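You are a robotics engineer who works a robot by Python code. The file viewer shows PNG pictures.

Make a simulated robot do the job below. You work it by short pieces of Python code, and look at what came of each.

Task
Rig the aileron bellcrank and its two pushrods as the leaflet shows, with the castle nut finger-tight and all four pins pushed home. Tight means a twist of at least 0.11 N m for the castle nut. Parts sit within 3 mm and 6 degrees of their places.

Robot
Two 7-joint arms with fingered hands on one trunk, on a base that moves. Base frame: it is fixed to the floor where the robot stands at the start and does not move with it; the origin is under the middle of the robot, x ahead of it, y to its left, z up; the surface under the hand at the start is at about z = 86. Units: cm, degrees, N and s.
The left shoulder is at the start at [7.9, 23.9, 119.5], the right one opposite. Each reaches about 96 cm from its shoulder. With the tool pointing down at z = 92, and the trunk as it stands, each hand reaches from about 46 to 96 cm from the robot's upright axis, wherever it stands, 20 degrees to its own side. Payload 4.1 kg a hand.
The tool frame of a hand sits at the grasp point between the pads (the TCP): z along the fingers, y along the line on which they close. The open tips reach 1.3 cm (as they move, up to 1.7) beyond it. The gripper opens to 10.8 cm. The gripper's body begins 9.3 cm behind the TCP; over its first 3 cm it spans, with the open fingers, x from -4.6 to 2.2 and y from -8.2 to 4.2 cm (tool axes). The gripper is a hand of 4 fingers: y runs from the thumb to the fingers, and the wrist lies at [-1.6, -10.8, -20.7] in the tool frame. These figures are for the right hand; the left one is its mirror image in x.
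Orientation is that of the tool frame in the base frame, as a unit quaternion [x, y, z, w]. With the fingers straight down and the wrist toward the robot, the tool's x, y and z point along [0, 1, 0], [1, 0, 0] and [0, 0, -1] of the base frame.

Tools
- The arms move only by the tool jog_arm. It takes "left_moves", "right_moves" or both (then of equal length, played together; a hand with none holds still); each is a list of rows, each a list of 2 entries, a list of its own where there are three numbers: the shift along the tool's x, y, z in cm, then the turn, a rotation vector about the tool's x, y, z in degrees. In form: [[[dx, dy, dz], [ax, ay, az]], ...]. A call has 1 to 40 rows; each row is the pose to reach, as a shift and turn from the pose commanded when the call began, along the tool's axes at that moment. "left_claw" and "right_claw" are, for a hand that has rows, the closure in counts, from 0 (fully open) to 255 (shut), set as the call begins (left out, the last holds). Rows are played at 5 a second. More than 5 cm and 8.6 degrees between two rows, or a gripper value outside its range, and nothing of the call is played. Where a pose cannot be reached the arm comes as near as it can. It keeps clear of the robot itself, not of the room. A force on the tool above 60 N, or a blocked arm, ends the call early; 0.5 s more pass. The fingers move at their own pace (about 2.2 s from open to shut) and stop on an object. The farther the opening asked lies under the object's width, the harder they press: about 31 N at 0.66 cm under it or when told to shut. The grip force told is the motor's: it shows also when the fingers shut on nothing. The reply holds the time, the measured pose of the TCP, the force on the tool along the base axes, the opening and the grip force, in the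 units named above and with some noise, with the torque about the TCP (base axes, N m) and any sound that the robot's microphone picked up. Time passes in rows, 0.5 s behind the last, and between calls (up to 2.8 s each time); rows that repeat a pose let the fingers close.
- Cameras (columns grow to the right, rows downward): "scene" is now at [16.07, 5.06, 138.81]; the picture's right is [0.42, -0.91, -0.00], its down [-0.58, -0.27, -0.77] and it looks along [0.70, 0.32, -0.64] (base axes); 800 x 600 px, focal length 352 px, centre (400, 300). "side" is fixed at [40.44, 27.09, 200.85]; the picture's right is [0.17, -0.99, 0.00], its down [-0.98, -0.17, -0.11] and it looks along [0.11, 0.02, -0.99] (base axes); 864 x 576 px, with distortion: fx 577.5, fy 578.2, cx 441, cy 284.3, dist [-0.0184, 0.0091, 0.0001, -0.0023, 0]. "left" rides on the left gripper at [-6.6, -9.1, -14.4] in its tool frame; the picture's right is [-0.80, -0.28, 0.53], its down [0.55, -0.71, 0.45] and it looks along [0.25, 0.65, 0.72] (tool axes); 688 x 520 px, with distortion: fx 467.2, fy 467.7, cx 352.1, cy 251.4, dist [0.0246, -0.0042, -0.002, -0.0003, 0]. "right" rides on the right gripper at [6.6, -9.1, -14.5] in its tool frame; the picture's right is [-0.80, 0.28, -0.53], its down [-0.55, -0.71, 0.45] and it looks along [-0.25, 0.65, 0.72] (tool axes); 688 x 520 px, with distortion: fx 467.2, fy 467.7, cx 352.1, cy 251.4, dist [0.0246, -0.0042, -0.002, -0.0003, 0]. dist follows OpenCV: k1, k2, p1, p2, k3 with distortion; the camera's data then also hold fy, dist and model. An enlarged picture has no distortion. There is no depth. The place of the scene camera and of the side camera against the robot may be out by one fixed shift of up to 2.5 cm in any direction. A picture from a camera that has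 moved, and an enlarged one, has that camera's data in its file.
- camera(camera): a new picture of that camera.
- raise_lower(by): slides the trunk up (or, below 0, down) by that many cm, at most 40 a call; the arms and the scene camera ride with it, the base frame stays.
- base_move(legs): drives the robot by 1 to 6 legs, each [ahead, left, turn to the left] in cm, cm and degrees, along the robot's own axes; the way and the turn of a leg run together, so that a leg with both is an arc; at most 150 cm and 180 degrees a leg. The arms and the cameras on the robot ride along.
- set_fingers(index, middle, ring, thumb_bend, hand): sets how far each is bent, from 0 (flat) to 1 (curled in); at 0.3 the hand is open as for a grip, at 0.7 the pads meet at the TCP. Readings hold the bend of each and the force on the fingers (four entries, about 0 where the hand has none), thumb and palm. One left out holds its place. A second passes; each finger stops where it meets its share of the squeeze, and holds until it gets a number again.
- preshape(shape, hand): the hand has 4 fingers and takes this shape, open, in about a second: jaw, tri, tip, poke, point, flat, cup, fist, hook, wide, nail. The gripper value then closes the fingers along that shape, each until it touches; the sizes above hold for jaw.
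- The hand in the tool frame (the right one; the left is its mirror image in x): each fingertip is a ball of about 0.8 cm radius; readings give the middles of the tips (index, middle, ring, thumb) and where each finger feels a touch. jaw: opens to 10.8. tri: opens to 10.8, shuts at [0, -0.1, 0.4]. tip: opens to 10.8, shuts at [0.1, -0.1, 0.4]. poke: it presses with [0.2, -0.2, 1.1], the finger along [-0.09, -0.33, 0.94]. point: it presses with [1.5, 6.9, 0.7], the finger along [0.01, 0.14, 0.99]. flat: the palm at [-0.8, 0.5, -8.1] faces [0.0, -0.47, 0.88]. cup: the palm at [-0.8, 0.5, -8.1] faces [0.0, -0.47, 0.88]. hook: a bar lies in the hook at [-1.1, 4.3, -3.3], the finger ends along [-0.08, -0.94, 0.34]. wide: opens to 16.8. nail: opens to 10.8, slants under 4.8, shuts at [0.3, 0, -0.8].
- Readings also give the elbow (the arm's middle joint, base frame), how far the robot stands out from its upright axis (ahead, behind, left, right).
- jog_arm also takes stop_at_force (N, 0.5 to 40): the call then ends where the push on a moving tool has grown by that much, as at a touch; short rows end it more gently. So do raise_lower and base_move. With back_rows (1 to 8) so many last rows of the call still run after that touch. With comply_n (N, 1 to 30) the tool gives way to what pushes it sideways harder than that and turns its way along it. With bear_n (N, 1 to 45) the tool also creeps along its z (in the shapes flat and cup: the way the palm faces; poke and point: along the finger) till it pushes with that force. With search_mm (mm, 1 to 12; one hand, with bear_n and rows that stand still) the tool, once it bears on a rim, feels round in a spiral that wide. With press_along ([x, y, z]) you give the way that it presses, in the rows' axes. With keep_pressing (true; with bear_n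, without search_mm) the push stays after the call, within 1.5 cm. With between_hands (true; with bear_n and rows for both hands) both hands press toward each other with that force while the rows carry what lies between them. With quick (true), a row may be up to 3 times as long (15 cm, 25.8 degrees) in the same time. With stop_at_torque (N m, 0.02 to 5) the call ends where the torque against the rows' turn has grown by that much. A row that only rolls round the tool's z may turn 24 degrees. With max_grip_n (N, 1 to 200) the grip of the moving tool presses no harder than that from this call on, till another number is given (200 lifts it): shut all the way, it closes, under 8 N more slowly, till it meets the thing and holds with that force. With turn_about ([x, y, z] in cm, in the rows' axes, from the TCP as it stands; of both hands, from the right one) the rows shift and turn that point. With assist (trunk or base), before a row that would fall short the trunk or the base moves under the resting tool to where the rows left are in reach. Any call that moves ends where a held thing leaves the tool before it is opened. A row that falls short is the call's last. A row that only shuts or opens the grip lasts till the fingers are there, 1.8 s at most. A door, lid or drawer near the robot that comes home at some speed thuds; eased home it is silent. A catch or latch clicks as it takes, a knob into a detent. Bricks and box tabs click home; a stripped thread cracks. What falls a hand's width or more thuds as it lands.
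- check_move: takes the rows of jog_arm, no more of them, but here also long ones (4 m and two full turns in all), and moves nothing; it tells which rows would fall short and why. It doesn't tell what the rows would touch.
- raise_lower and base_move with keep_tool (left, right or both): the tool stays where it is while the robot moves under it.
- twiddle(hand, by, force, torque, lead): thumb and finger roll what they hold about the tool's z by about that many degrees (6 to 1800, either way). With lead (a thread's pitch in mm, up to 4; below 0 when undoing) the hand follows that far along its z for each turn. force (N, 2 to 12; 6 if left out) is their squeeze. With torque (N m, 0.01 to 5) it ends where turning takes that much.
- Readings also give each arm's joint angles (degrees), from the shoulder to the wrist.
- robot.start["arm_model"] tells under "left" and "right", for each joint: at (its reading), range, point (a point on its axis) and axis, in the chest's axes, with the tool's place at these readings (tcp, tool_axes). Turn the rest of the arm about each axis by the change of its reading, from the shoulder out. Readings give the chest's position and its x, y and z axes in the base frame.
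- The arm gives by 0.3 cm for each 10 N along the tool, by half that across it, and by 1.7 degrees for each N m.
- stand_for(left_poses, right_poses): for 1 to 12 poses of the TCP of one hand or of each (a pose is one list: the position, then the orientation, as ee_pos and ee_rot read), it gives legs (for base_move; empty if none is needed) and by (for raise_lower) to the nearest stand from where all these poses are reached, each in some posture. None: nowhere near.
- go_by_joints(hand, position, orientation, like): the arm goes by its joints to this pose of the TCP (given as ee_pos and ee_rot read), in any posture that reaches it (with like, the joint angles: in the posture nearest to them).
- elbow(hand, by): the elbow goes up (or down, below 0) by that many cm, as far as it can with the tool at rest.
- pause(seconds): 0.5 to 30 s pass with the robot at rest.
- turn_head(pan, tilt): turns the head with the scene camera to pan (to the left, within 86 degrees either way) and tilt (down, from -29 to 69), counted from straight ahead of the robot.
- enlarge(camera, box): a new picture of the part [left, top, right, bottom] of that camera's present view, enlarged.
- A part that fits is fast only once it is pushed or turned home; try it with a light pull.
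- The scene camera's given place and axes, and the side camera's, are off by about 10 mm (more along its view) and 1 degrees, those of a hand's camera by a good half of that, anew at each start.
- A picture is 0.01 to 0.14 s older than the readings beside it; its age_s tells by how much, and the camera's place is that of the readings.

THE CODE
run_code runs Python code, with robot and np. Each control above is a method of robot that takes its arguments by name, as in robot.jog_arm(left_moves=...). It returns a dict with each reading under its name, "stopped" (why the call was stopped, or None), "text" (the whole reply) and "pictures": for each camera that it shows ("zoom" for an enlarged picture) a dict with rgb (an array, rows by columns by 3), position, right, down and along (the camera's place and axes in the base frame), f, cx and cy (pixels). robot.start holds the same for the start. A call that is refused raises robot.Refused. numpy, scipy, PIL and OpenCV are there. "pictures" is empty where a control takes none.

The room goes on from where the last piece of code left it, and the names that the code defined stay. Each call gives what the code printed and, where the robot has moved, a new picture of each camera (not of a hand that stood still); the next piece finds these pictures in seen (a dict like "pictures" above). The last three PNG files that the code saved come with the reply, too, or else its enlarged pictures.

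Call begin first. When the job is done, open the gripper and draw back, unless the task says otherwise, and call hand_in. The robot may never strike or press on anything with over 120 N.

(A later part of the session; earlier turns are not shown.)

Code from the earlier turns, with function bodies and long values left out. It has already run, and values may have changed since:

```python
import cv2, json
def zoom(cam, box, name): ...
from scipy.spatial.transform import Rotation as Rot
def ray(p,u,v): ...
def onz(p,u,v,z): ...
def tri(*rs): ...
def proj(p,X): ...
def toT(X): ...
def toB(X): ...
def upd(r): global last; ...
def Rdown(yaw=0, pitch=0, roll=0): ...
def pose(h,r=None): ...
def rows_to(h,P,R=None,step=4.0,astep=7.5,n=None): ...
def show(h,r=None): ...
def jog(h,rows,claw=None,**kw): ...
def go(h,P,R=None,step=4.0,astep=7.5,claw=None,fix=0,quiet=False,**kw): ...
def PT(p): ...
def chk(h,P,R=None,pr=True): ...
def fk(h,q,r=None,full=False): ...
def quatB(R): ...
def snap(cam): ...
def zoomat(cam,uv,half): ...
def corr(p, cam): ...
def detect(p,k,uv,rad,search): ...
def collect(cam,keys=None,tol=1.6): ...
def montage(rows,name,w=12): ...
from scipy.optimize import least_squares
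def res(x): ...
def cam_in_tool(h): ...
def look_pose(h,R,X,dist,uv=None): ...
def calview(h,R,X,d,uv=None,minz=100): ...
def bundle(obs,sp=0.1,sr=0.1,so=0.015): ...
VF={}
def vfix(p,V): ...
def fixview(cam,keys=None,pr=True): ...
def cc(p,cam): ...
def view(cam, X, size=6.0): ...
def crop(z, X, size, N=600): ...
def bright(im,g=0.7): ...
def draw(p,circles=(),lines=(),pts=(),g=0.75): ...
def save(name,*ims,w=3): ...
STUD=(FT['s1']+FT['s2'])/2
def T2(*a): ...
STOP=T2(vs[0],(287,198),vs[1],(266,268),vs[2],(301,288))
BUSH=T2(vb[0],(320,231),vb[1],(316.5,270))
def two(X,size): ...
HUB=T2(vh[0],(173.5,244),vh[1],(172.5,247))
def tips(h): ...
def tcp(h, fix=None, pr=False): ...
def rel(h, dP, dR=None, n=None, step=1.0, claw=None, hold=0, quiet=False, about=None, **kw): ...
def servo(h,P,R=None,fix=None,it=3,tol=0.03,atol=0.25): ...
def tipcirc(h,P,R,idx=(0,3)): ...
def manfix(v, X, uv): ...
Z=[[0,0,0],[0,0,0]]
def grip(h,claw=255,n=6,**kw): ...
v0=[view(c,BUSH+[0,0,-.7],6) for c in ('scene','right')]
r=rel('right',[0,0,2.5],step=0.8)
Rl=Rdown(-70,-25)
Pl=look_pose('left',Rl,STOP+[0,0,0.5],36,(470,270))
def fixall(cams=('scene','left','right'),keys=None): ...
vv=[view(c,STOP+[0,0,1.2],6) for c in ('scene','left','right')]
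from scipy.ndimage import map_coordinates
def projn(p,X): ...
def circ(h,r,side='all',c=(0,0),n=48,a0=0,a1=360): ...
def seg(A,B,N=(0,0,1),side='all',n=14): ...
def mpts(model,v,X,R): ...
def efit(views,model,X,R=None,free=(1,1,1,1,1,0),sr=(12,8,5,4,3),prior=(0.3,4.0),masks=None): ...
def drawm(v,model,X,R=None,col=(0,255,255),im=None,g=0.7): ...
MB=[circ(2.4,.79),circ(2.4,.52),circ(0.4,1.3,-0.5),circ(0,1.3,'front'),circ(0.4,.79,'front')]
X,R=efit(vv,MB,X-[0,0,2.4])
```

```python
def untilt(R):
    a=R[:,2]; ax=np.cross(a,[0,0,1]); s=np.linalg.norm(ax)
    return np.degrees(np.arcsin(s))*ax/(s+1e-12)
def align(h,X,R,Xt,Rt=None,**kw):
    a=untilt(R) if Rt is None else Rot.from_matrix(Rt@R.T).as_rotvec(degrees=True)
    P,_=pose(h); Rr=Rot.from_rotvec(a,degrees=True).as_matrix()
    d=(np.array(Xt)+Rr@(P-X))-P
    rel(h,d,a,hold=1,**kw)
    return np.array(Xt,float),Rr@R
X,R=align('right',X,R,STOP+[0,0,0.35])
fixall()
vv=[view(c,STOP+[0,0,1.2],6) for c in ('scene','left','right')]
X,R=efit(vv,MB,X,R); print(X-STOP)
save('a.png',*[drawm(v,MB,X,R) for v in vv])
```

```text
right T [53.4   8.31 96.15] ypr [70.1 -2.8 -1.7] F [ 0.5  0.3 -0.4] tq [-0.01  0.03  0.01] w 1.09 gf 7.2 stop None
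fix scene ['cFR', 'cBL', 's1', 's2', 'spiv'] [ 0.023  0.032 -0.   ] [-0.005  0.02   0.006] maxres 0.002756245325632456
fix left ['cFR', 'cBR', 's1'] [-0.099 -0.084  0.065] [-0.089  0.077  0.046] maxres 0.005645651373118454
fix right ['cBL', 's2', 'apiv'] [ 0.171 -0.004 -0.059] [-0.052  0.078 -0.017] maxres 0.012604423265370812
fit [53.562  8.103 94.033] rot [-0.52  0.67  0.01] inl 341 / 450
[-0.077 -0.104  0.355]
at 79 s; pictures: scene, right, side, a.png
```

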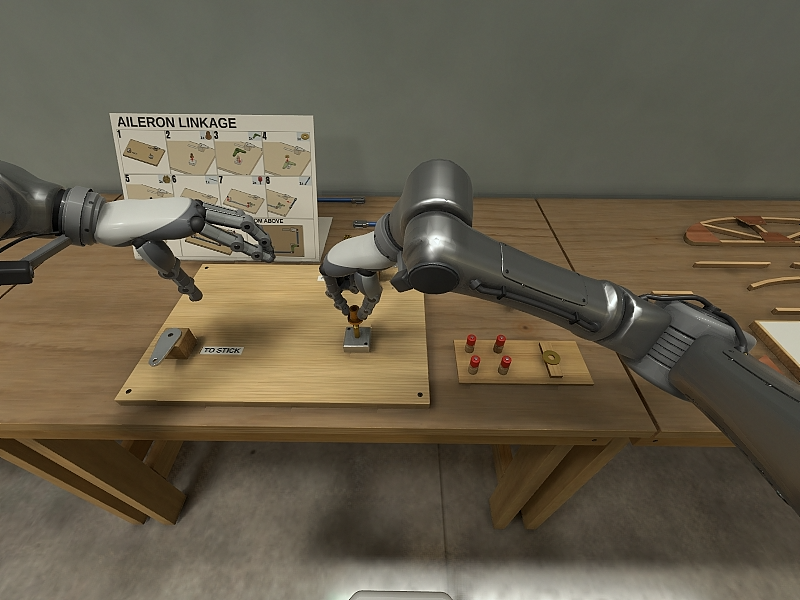

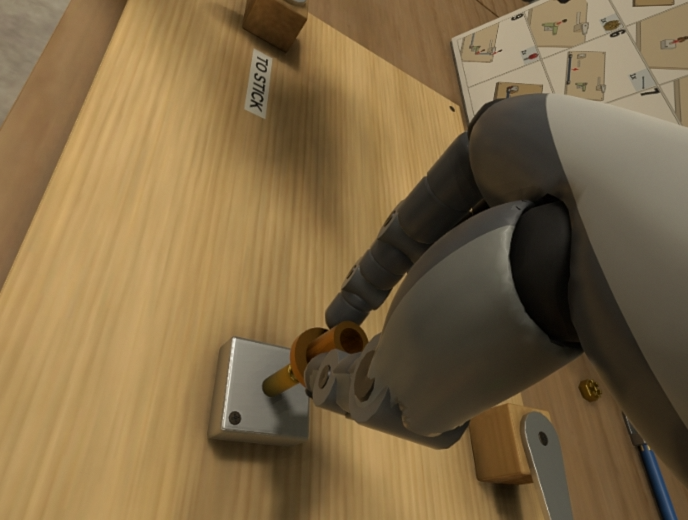

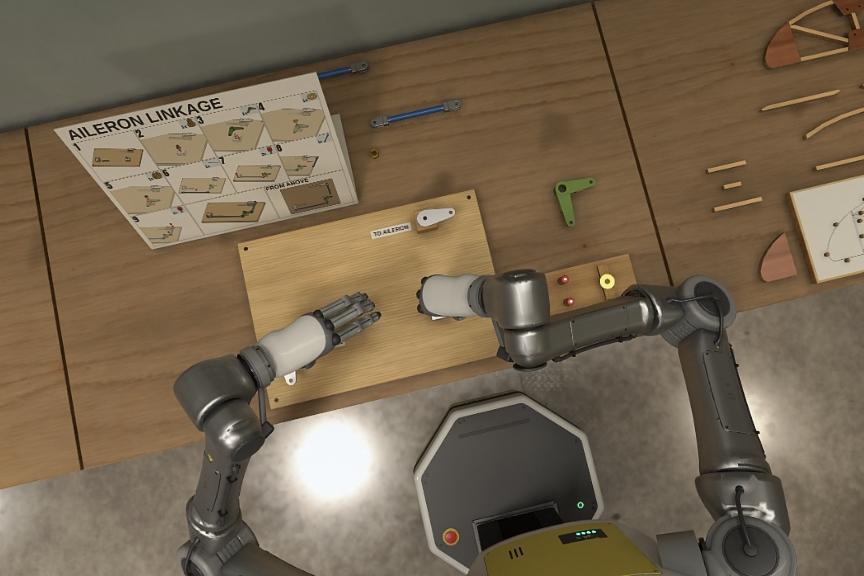

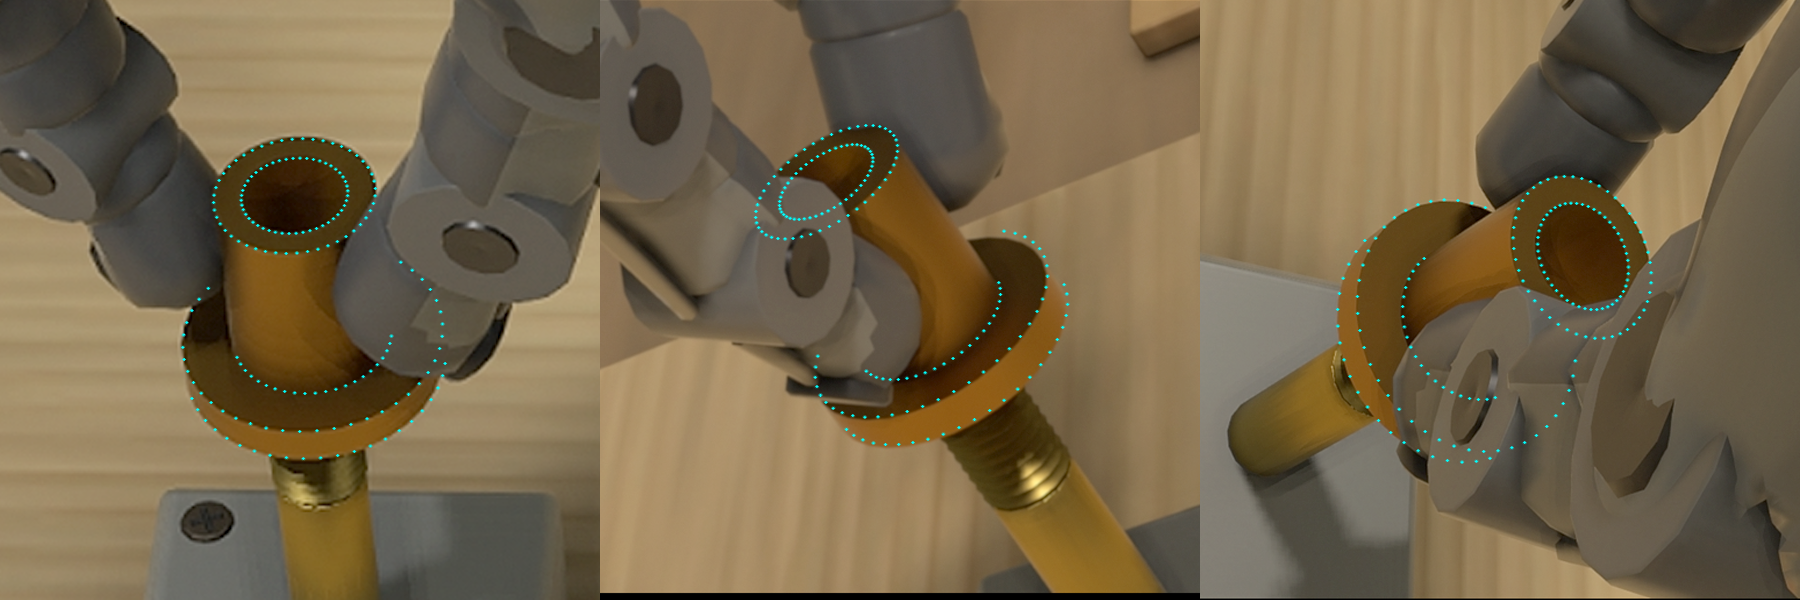

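```python
def measure(model,X,R,cams=('scene','left','right'),at=None,size=6,**kw):
    fixall_q(cams)
    vv=[view(c,X if at is None else at,size) for c in cams]
    X,R=efit(vv,model,X,R,**kw)
    return X,R,vv
def fixall_q(cams):
    for c in cams:
        if c=='side': continue
        p=snap(c)
        if c in VF and np.linalg.norm(VF[c][1]-p['position'])<0.012: continue
        fixview(c,None,False)
for i in range(3):
    X,R=align('right',X,R,STOP+[0,0,0.25])
    X,R,vv=measure(MB,X,R,at=STOP+[0,0,1.2]); print(X-STOP)
    if np.linalg.norm((X-STOP)[:2])<0.05: break
if np.linalg.norm((X-STOP)[:2])<0.06:
    r=rel('right',[0,0,-1.25],step=0.15,stop_at_force=3,hold=1)
    X,R,vv=measure(MB,X+[0,0,-1.25],R,at=STOP+[0,0,0]); print(X-STOP)
save('a.png',*[drawm(v,MB,X,R) for v in vv])
```

```text
right T [53.43  8.44 95.97] ypr [70.1 -3.5 -1.8] F [-0.2  0.7 -1.2] tq [-0.02 -0.    0.04] w 1.09 gf 7.1 stop None
fit [53.689  8.311 93.861] rot [ 0.24 -0.42  0.01] inl 380 / 450
[0.05  0.104 0.183]
right T [53.44  8.45 95.99] ypr [70.1 -3.5 -1.8] F [ 0.   0.5 -0.3] tq [-0.02  0.01  0.01] w 1.09 gf 6.7 stop None
fit [53.662  8.294 93.836] rot [ 0.26 -0.35  0.01] inl 380 / 441
[0.023 0.087 0.158]
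right T [53.61  8.37 96.12] ypr [70.1 -2.8 -1.6] F [1.  0.6 0.1] tq [0.01 0.01 0.  ] w 1.09 gf 7.3 stop None
fit [53.644  8.156 93.944] rot [-0.32  0.11  0.01] inl 364 / 447
[ 0.005 -0.051  0.266]
right T [53.57  8.26 94.88] ypr [70.1 -2.8 -1.6] F [-0.7  0.2  0. ] tq [ 0.    0.01 -0.01] w 1.1 gf 6.9 stop None
fit [53.571  8.181 92.722] rot [2.09 4.27 0.04] inl 347 / 432
[-0.068 -0.026 -0.956]
at 83 s; pictures: scene, right, side, a.png
```

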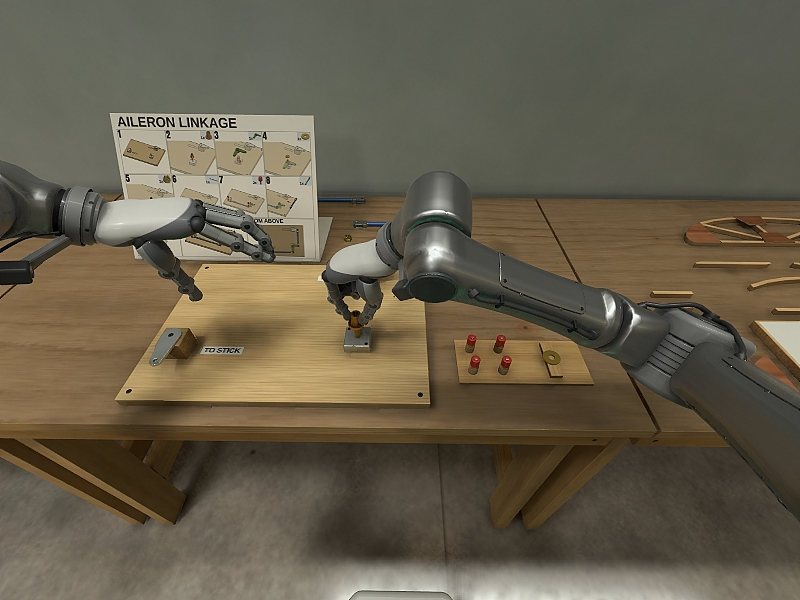

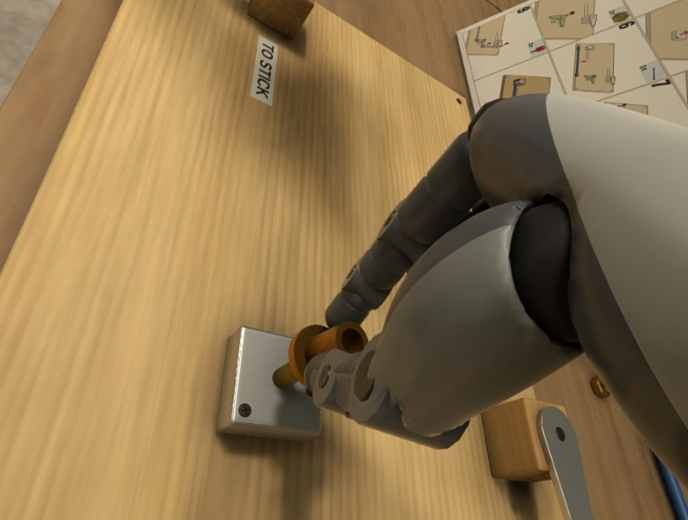

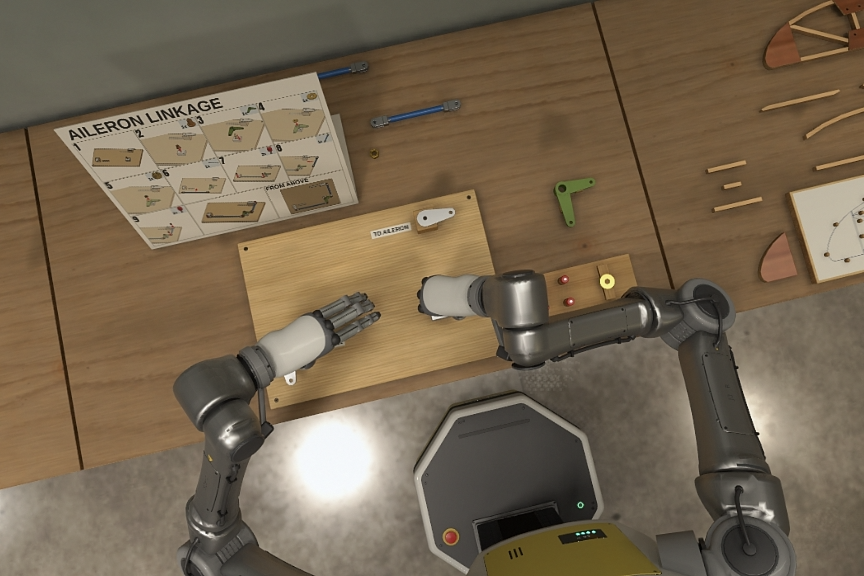

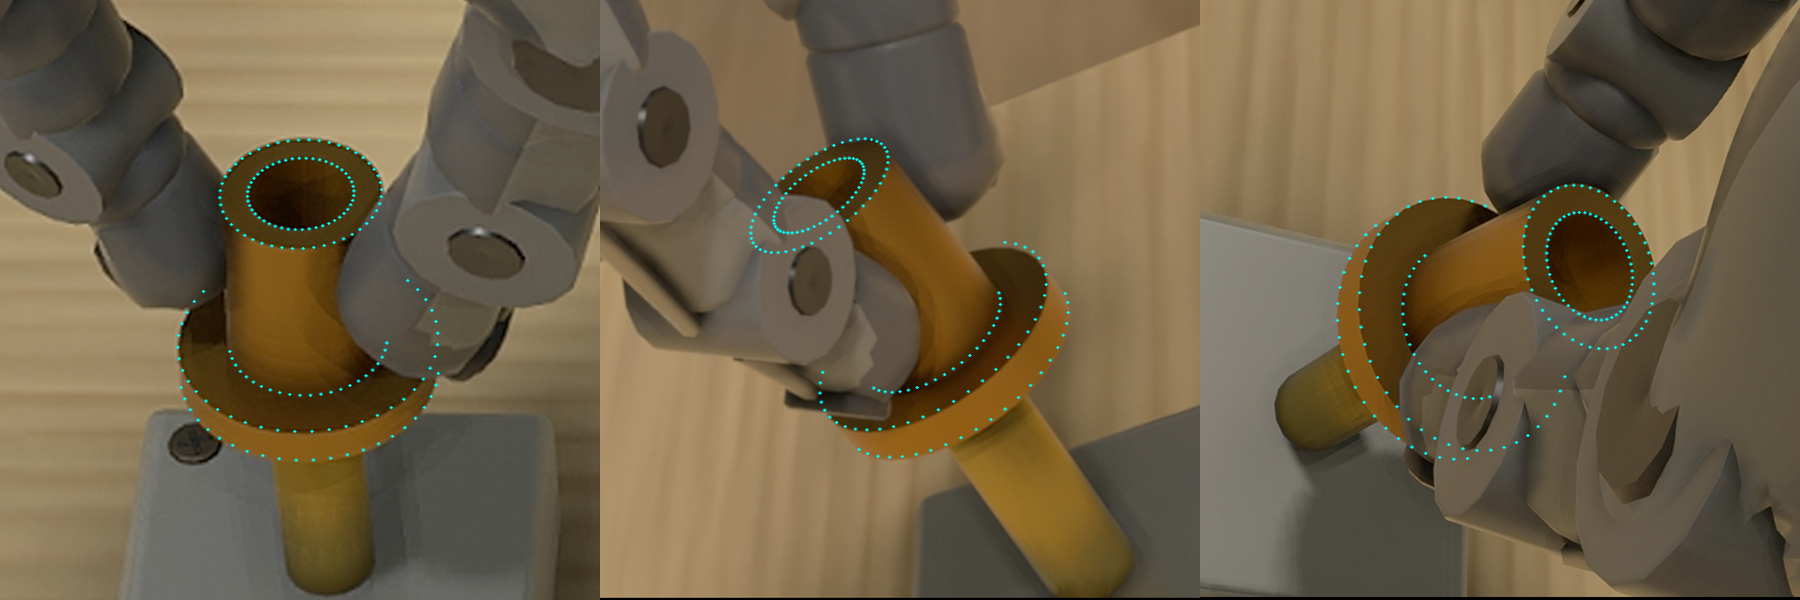

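```python
r=rel('right',[-0.04,0.06,-0.8],step=0.15,stop_at_force=3,hold=1)
if not r['stopped']: r=rel('right',[0,0,-2.5],step=0.15,stop_at_force=3,hold=1)
P,_=pose('right'); X=np.array([STUD[0],STUD[1],P[2]-2.15])
X,R,vv=measure(MB,X,np.eye(3),at=X+[0,0,1.2]); print(X-STUD, r['right_finger forces'])
save('a.png',*[drawm(v,MB,X,R) for v in vv])
```

```text
right T [53.34  8.31 93.82] ypr [70.1 -2.8 -1.6] F [-0.3  0.5 -0.2] tq [-0.01  0.03  0.  ] w 1.05 gf 7.0 stop None
right T [53.54  8.32 92.27] ypr [70.1 -2.8 -1.6] F [-2.6  1.6 -1. ] tq [-0.01  0.01 -0.03] w 1.17 gf 6.8 stop stopped in row 13 (right hand): the force on the tool changed by as much as was asked; the commanded pose now lies on the row's line, as far along as the tool got
fit [53.645  8.152 90.235] rot [-0.37  0.8   0.  ] inl 365 / 435
[ 0.013 -0.06   0.625] [6.6, 0.0, 0.1, 0.2, 5.4, 0.0]
at 88 s; pictures: scene, right, side, a.png
```

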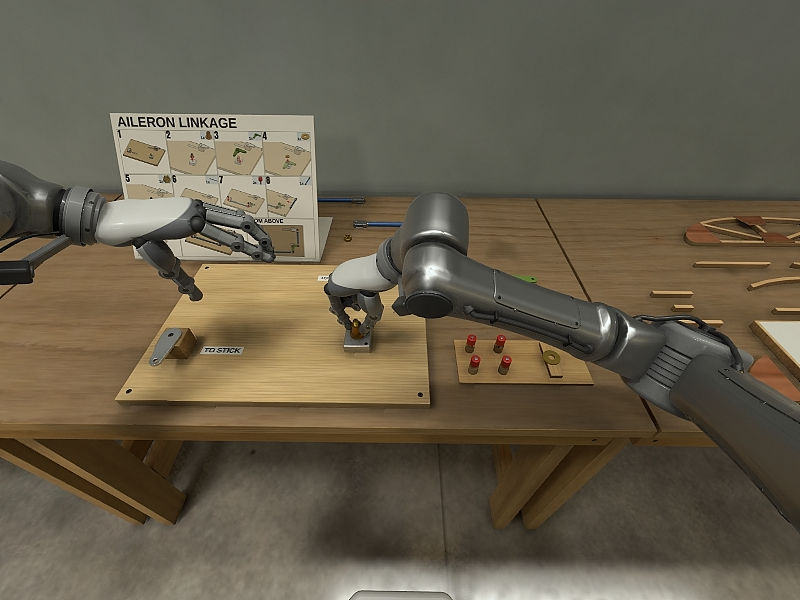

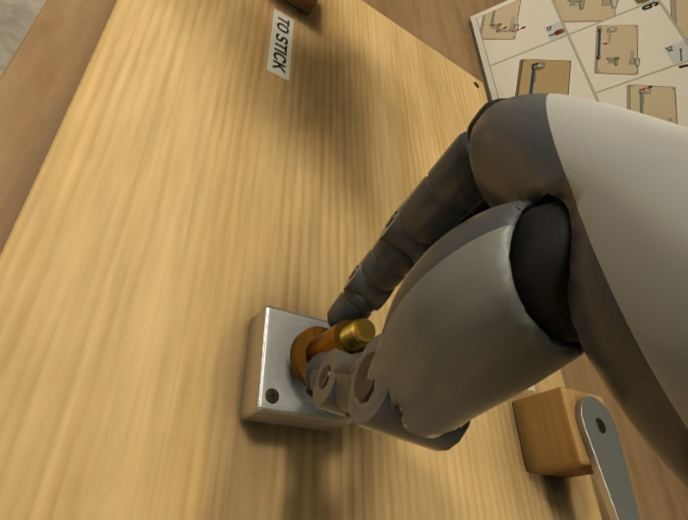

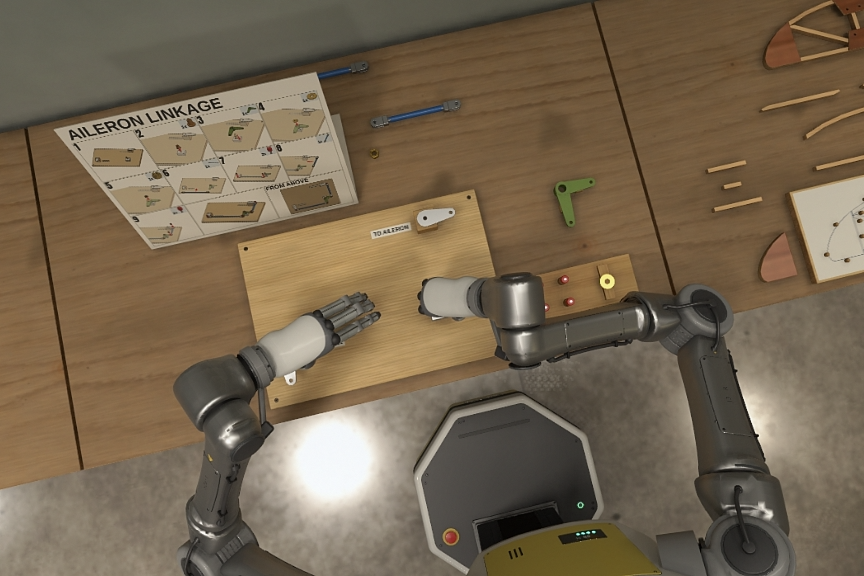

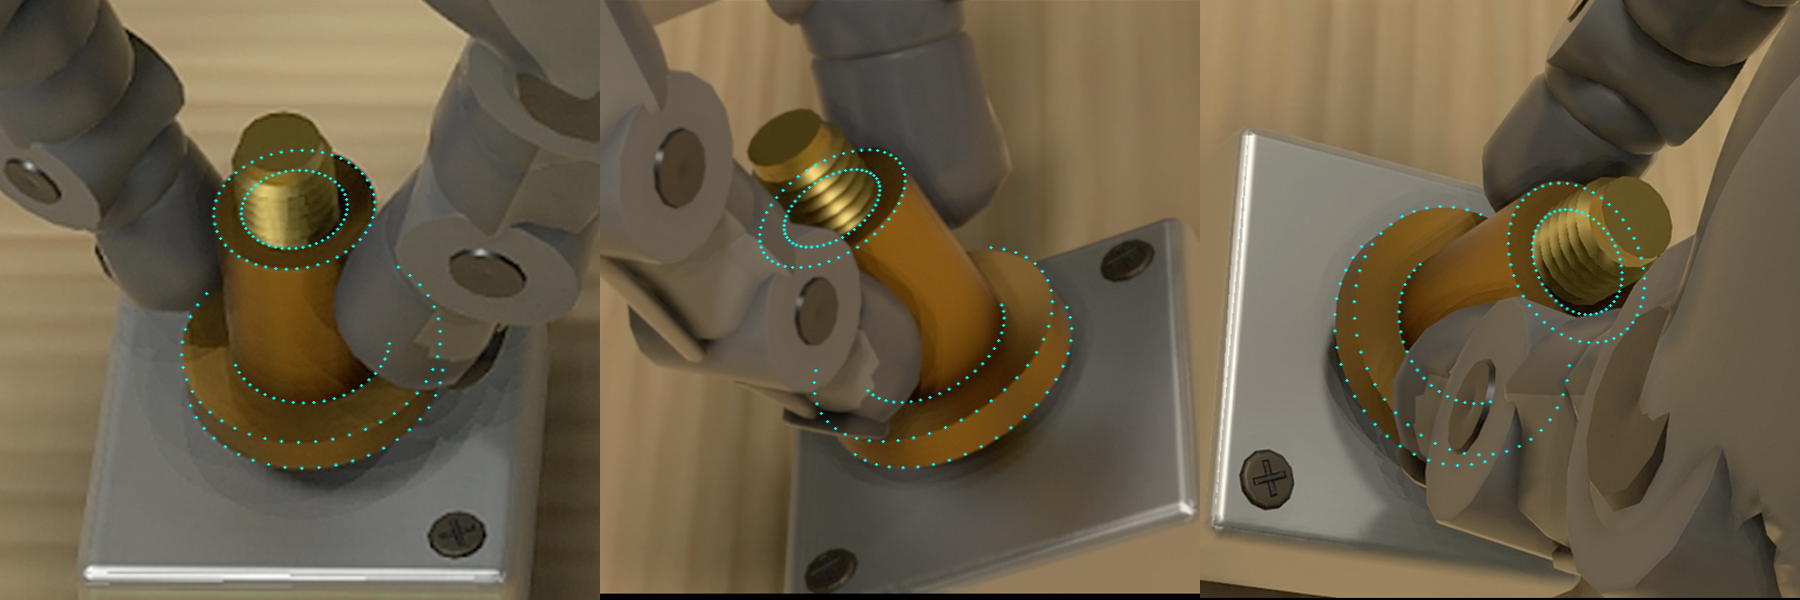

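```python
r=rel('right',[-0.08,0.06,-0.7],step=0.1,stop_at_force=4,hold=2)
r=jog('right',[Z]*4,165); show('right')
r=rel('right',[0,0,7],step=1.5,stop_at_force=5)
X,R,vv=measure(MB,STUD,np.eye(3),at=STUD+[0,0,1.8]); print(X-STUD)
save('a.png',*[drawm(v,MB,X,R) for v in vv])
```

```text
right T [53.41  8.39 91.67] ypr [70.1 -2.8 -1.6] F [ 0.3  0.5 -0.4] tq [ 0.05 -0.02  0.04] w 1.18 gf 6.8 stop None
right T [53.61  8.21 91.73] ypr [70.1 -2.8 -1.6] F [-0.   0.3 -0.1] tq [-0.02  0.01  0.01] w 3.83 gf 0.0 stop None
right T [53.3   8.31 98.87] ypr [70.1 -2.8 -1.6] F [ 0.6  0.5 -0.3] tq [0.01 0.02 0.01] w 3.83 gf 0.1 stop None
fit [53.618  8.148 89.653] rot [-0.08  0.51  0.  ] inl 399 / 515
[-0.014 -0.064  0.044]
at 95 s; pictures: scene, right, side, a.png
```

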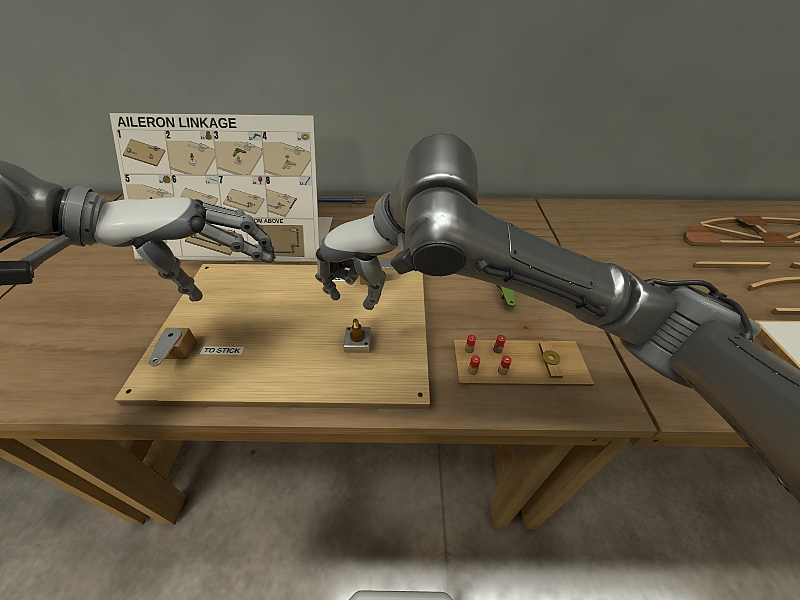

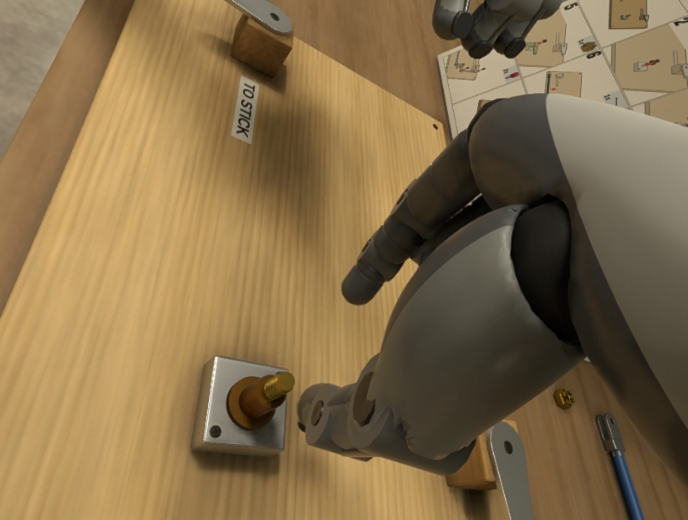

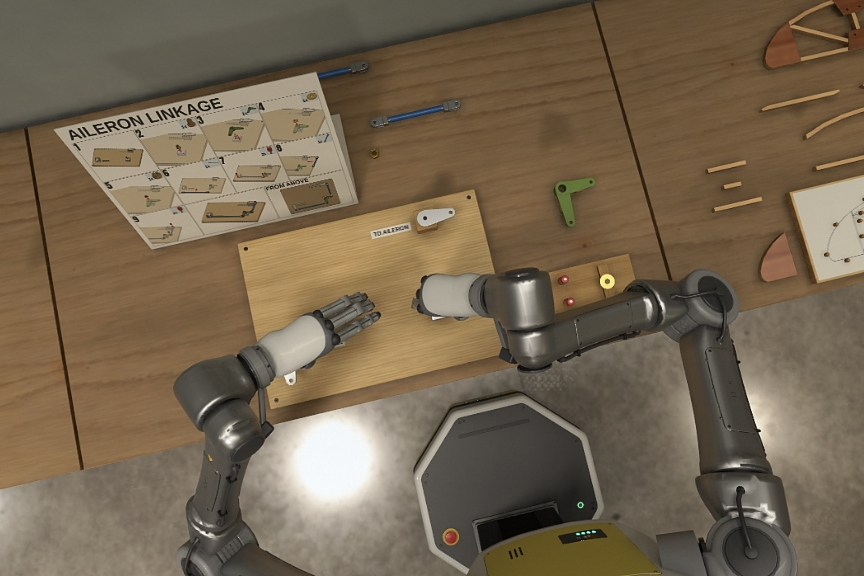

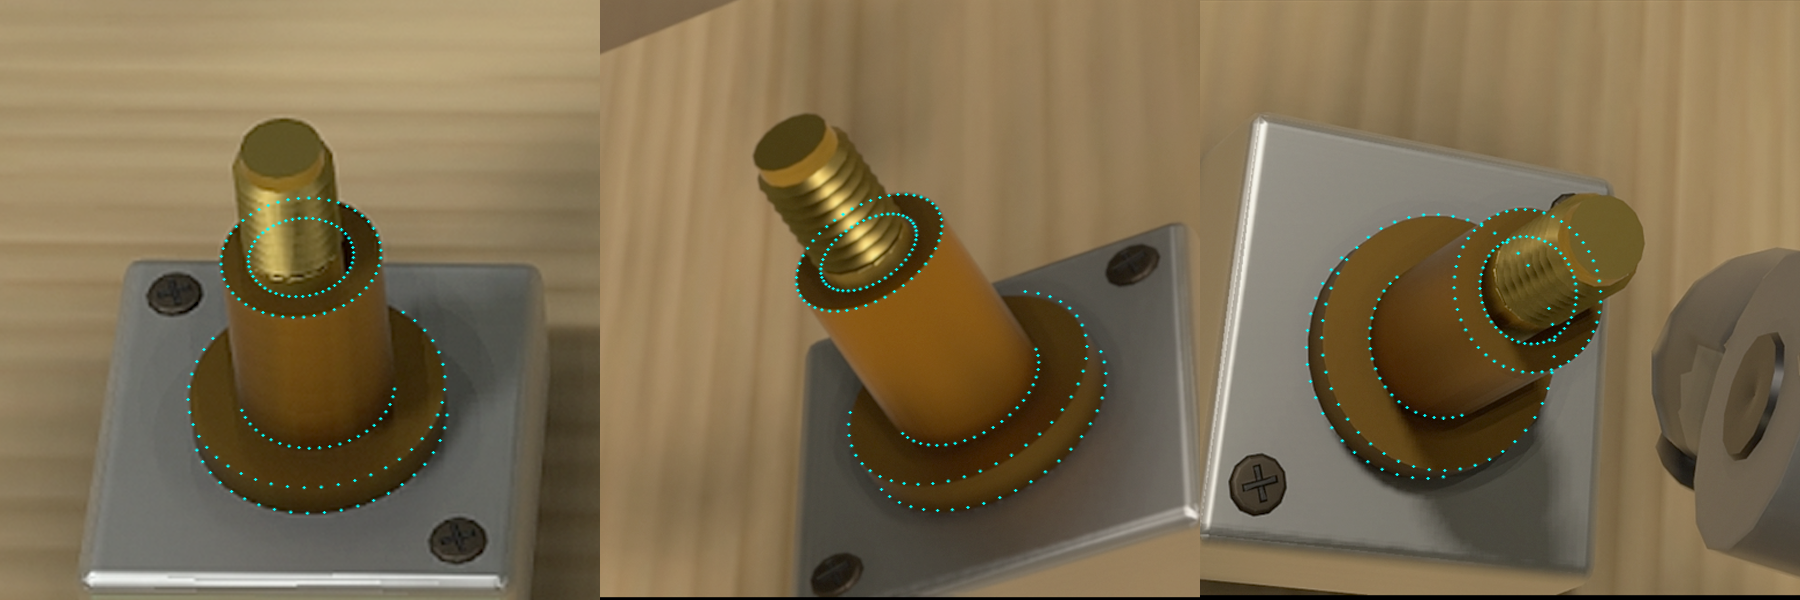

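```python
# bellcrank model: origin at hub bottom centre
def arm(L,dirv):
    d=np.array(dirv,float); n=np.array([-d[1],d[0]]); a=np.degrees(np.arctan2(d[1],d[0])); out=[]
    out+=[circ(1.76,.335,c=d*L,n=24),circ(1.76,.9,c=d*L,n=20,a0=a-85,a1=a+85),circ(1.36,.9,'front',c=d*L,n=20,a0=a-85,a1=a+85)]
    for s in (1,-1):
        A=d*1.6+s*n*(1.4-0.5*1.6/L); B=d*L+s*n*0.9
        out+=[seg(np.r_[A,1.76],np.r_[B,1.76]),seg(np.r_[A,1.36],np.r_[B,1.36],np.r_[s*n,0],'front')]
    return out
MC=[circ(2.0,1.4),circ(2.0,.84),circ(0,1.4,'front',a0=0,a1=90,n=12)]+arm(7,(-1,0))+arm(6,(0,-1))
rel('right',[0,0,3],step=2)
g=HUB[:2]+0.35*np.array([-1,-1])/2**.5
Rc_=Rdown(45)
go('right',[g[0],g[1],98],Rc_,claw=132)
go('right',[g[0],g[1],90.5],Rc_,step=1.5)
fixview('scene',None,False); fixview('right')
vv=[view(c,HUB+[-2,-2,0],13) for c in ('scene','right')]
XC,RC=HUB-[0,0,2],np.eye(3)
Xr,_=efit([vv[1]],MC,XC,free=(1,1,0,0,0,0))
P,R=tcp('right'); print(P,g,Xr-XC)
save('a.png',*[drawm(v,MC,XC,RC) for v in vv])
```

```text
right T [ 53.2    8.37 101.79] ypr [70.1 -2.8 -1.6] F [-0.7 -0.3 -0.4] tq [-0.   -0.03 -0.04] w 3.83 gf 0.0 stop None
right T [ 71.08 -20.87  98.03] ypr [45.1  0.2  0.2] F [-0.2 -0.5 -0.1] tq [-0.05  0.02 -0.01] w 5.05 gf 0.0 stop None
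right T [ 70.9  -21.32  90.43] ypr [45.1 -0.1 -0.1] F [0.6 0.2 0. ] tq [ 0.01  0.03 -0.01] w 5.05 gf 0.0 stop None
fix right ['cBR'] [-0.128  0.021 -0.056] [-0.013  0.043  0.043] maxres 0.0025318570598678036
fit [ 71.116 -20.75   86.051] rot [0. 0. 0.] inl 237 / 251
[ 70.997 -21.279  90.32 ] [ 70.869 -21.031] [-0.     0.033  0.   ]
at 100 s; pictures: scene, right, side, a.png
```

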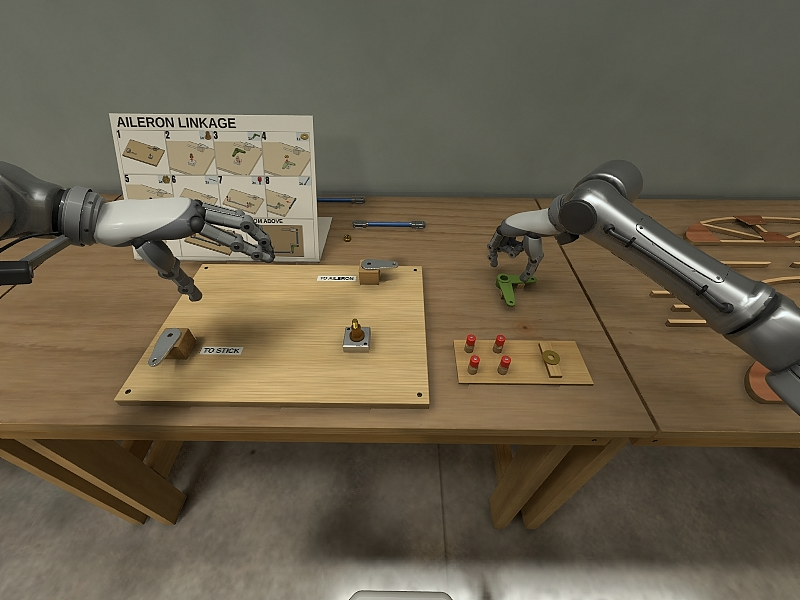

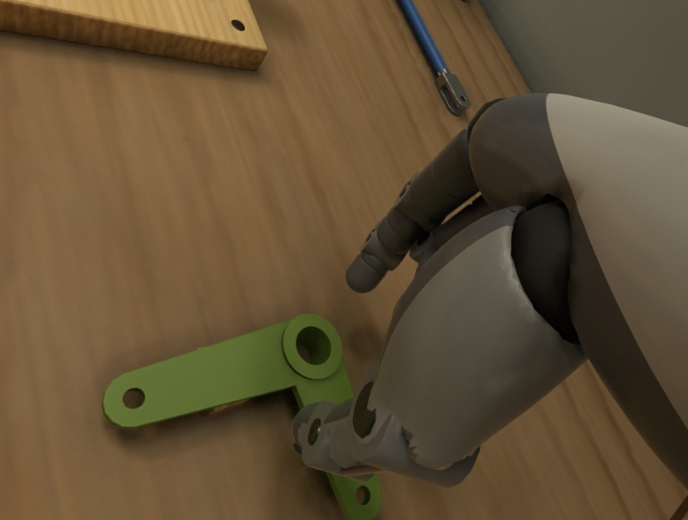

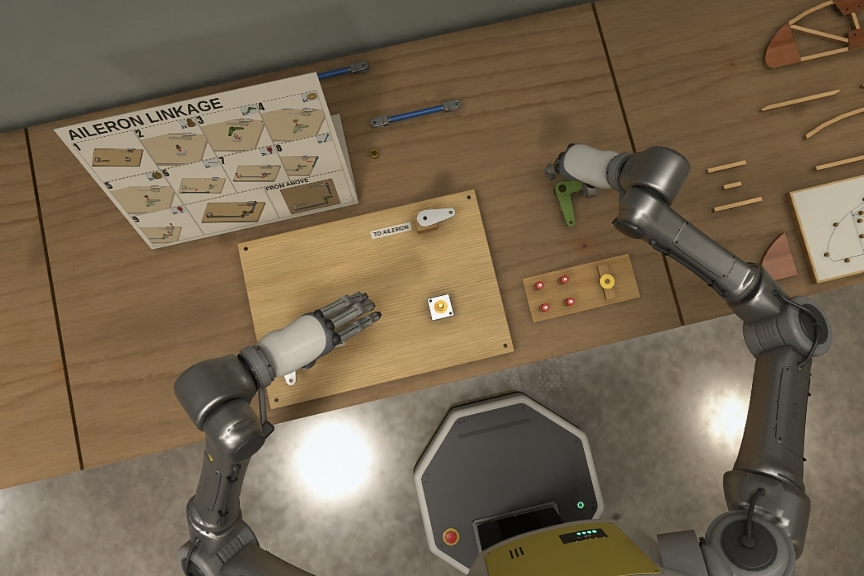

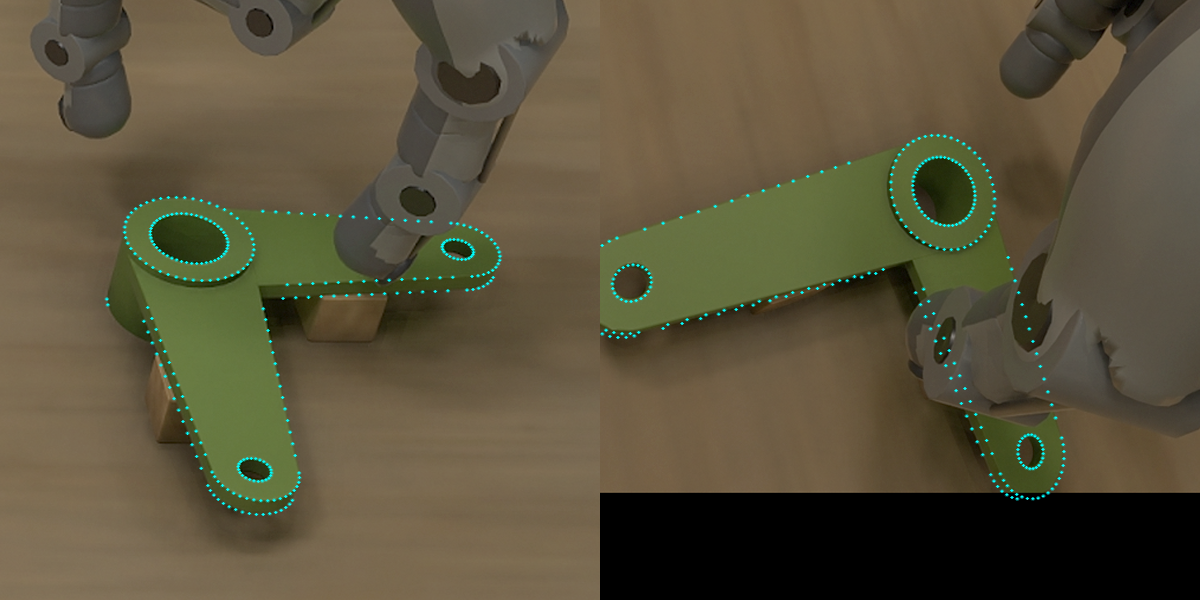

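```python
P=P-(Xr-XC)
tg=np.r_[g+0.06*Rc_[:2,0],87.92]
rel('right',np.r_[(tg-P)[:2],-0.8],hold=1)
rel('right',[0,0,tg[2]-P[2]+0.8],step=0.3,stop_at_force=3,hold=1)
fixview('scene',None,False); fixview('right')
vv=[view(c,HUB+[-1,-1,0],9) for c in ('scene','right')]
Xr,_=efit([vv[1]],MC,XC,free=(1,1,0,0,0,0))
P,R=tcp('right'); print(P-(Xr-XC),tg,tips('right'))
save('a.png',*[draw(v,tipcirc('right',P,R),pts=[P]) for v in vv])
```

```text
right T [ 70.86 -20.83  89.41] ypr [45.1 -0.1 -0.1] F [0.8 0.8 0.1] tq [ 0.   -0.02  0.02] w 5.05 gf 0.0 stop None
right T [ 70.85 -20.89  87.97] ypr [45.1 -0.1 -0.1] F [-0.3  0.7  0.9] tq [ 0.01  0.02 -0.02] w 5.05 gf 0.0 stop None
fix right [] [0. 0. 0.] [0. 0. 0.] maxres None
fit [ 71.162 -20.858  86.051] rot [0. 0. 0.] inl 131 / 142
[ 70.88  -20.924  87.94 ] [ 70.826 -20.988  87.92 ] [[-0.03  3.41  0.56]
 [-1.1  -0.34 -5.13]
 [-2.66 -0.79 -5.93]
 [-0.37 -3.41  0.31]]
at 103 s; pictures: scene, right, side, a.png
```

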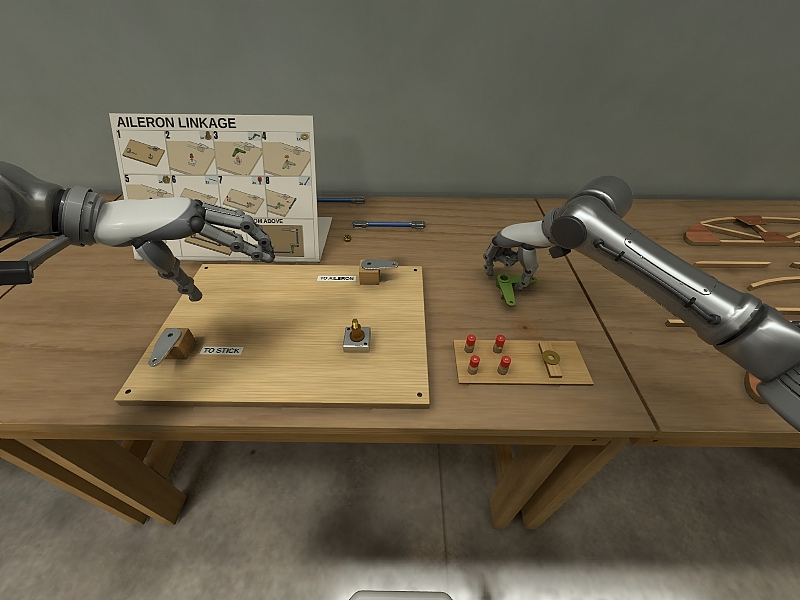

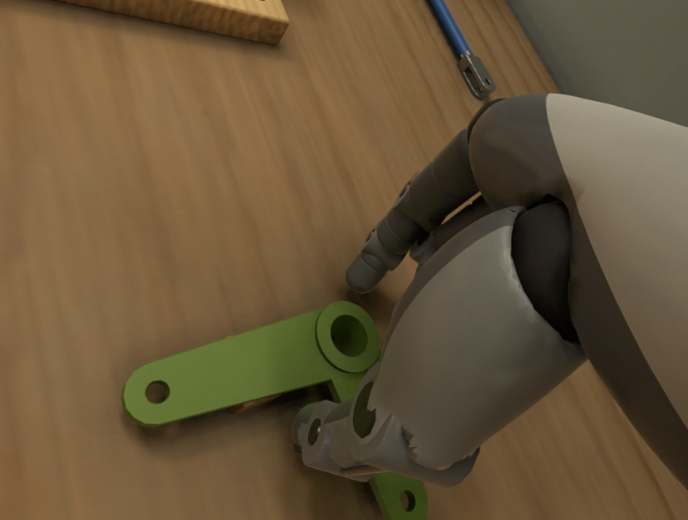

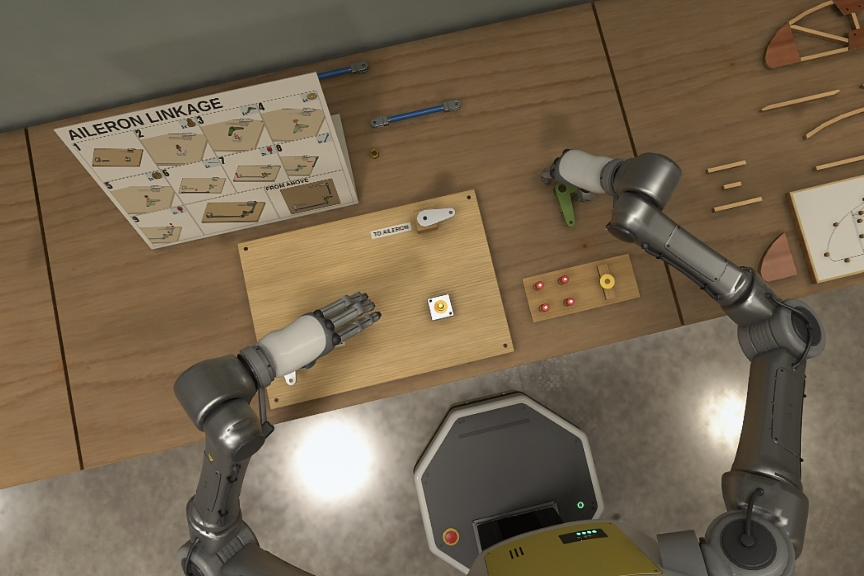

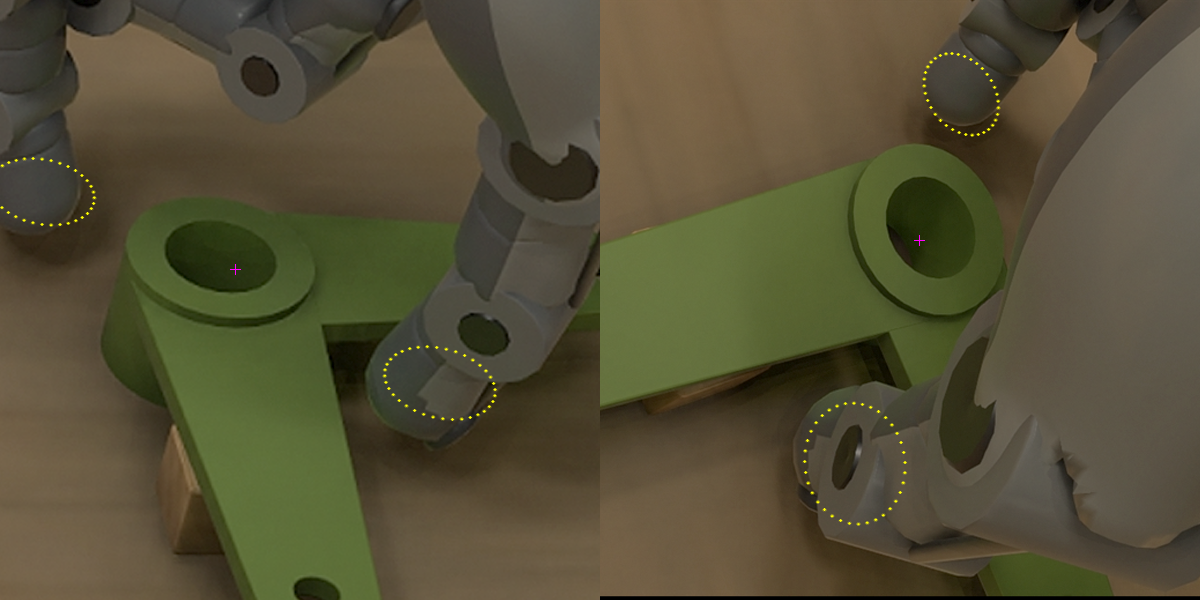

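```python
rel('right',-0.15*Rc_[:,1],hold=1)
r=grip('right',255,8,max_grip_n=7.5)
r=grip('right',255,3,max_grip_n=11)
XC,RC,vv=measure(MC,XC,RC,cams=('scene','right'),at=HUB+[-2,-2,0],size=13,free=(1,1,1,1,1,1))
r=rel('right',[0,0,2.0],step=0.5); print(r['right_finger forces'])
XC,RC,v2=measure(MC,XC+[0,0,2],RC,cams=('scene','right'),at=HUB+[-2,-2,2],size=13,free=(1,1,1,1,1,1))
save('a.png',*[drawm(v,MC,XC,RC) for v in v2])
```

```text
right T [ 70.58 -21.03  87.93] ypr [45.1 -0.2 -0.1] F [-0.2  0.6  0.2] tq [-0.01 -0.02 -0.01] w 5.05 gf 0.1 stop None
right T [ 70.59 -21.03  87.91] ypr [45.1 -0.1 -0.1] F [0.  0.1 0.1] tq [0.02 0.02 0.  ] w 3.03 gf 7.7 stop None
   tips [[0.03, 2.06, 0.37], [-0.17, -2.55, 0.34]] [6.2, 0.0, 0.0, 0.0, 6.5, 0.1]
right T [ 70.6  -21.02  87.92] ypr [45.1 -0.1 -0.1] F [0.1 0.  0.2] tq [-0.   -0.01 -0.02] w 2.83 gf 10.9 stop None
   tips [[0.03, 2.06, 0.37], [-0.22, -2.37, 0.26]] [10.1, 0.0, 0.1, 0.0, 10.9, 0.0]
fit [ 71.092 -20.924  86.05 ] rot [-0.29  0.48 -0.01] inl 465 / 514
right T [ 70.81 -21.06  90.14] ypr [45.1 -0.1 -0.1] F [ 0.5  0.7 -0.3] tq [ 0.   -0.02 -0.03] w 2.93 gf 11.3 stop None
[9.9, 0.0, 0.0, 0.1, 10.8, 0.0]
fit [ 71.267 -21.044  88.009] rot [-1.28  0.06  0.09] inl 445 / 495
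at 109 s; pictures: scene, right, side, a.png
```

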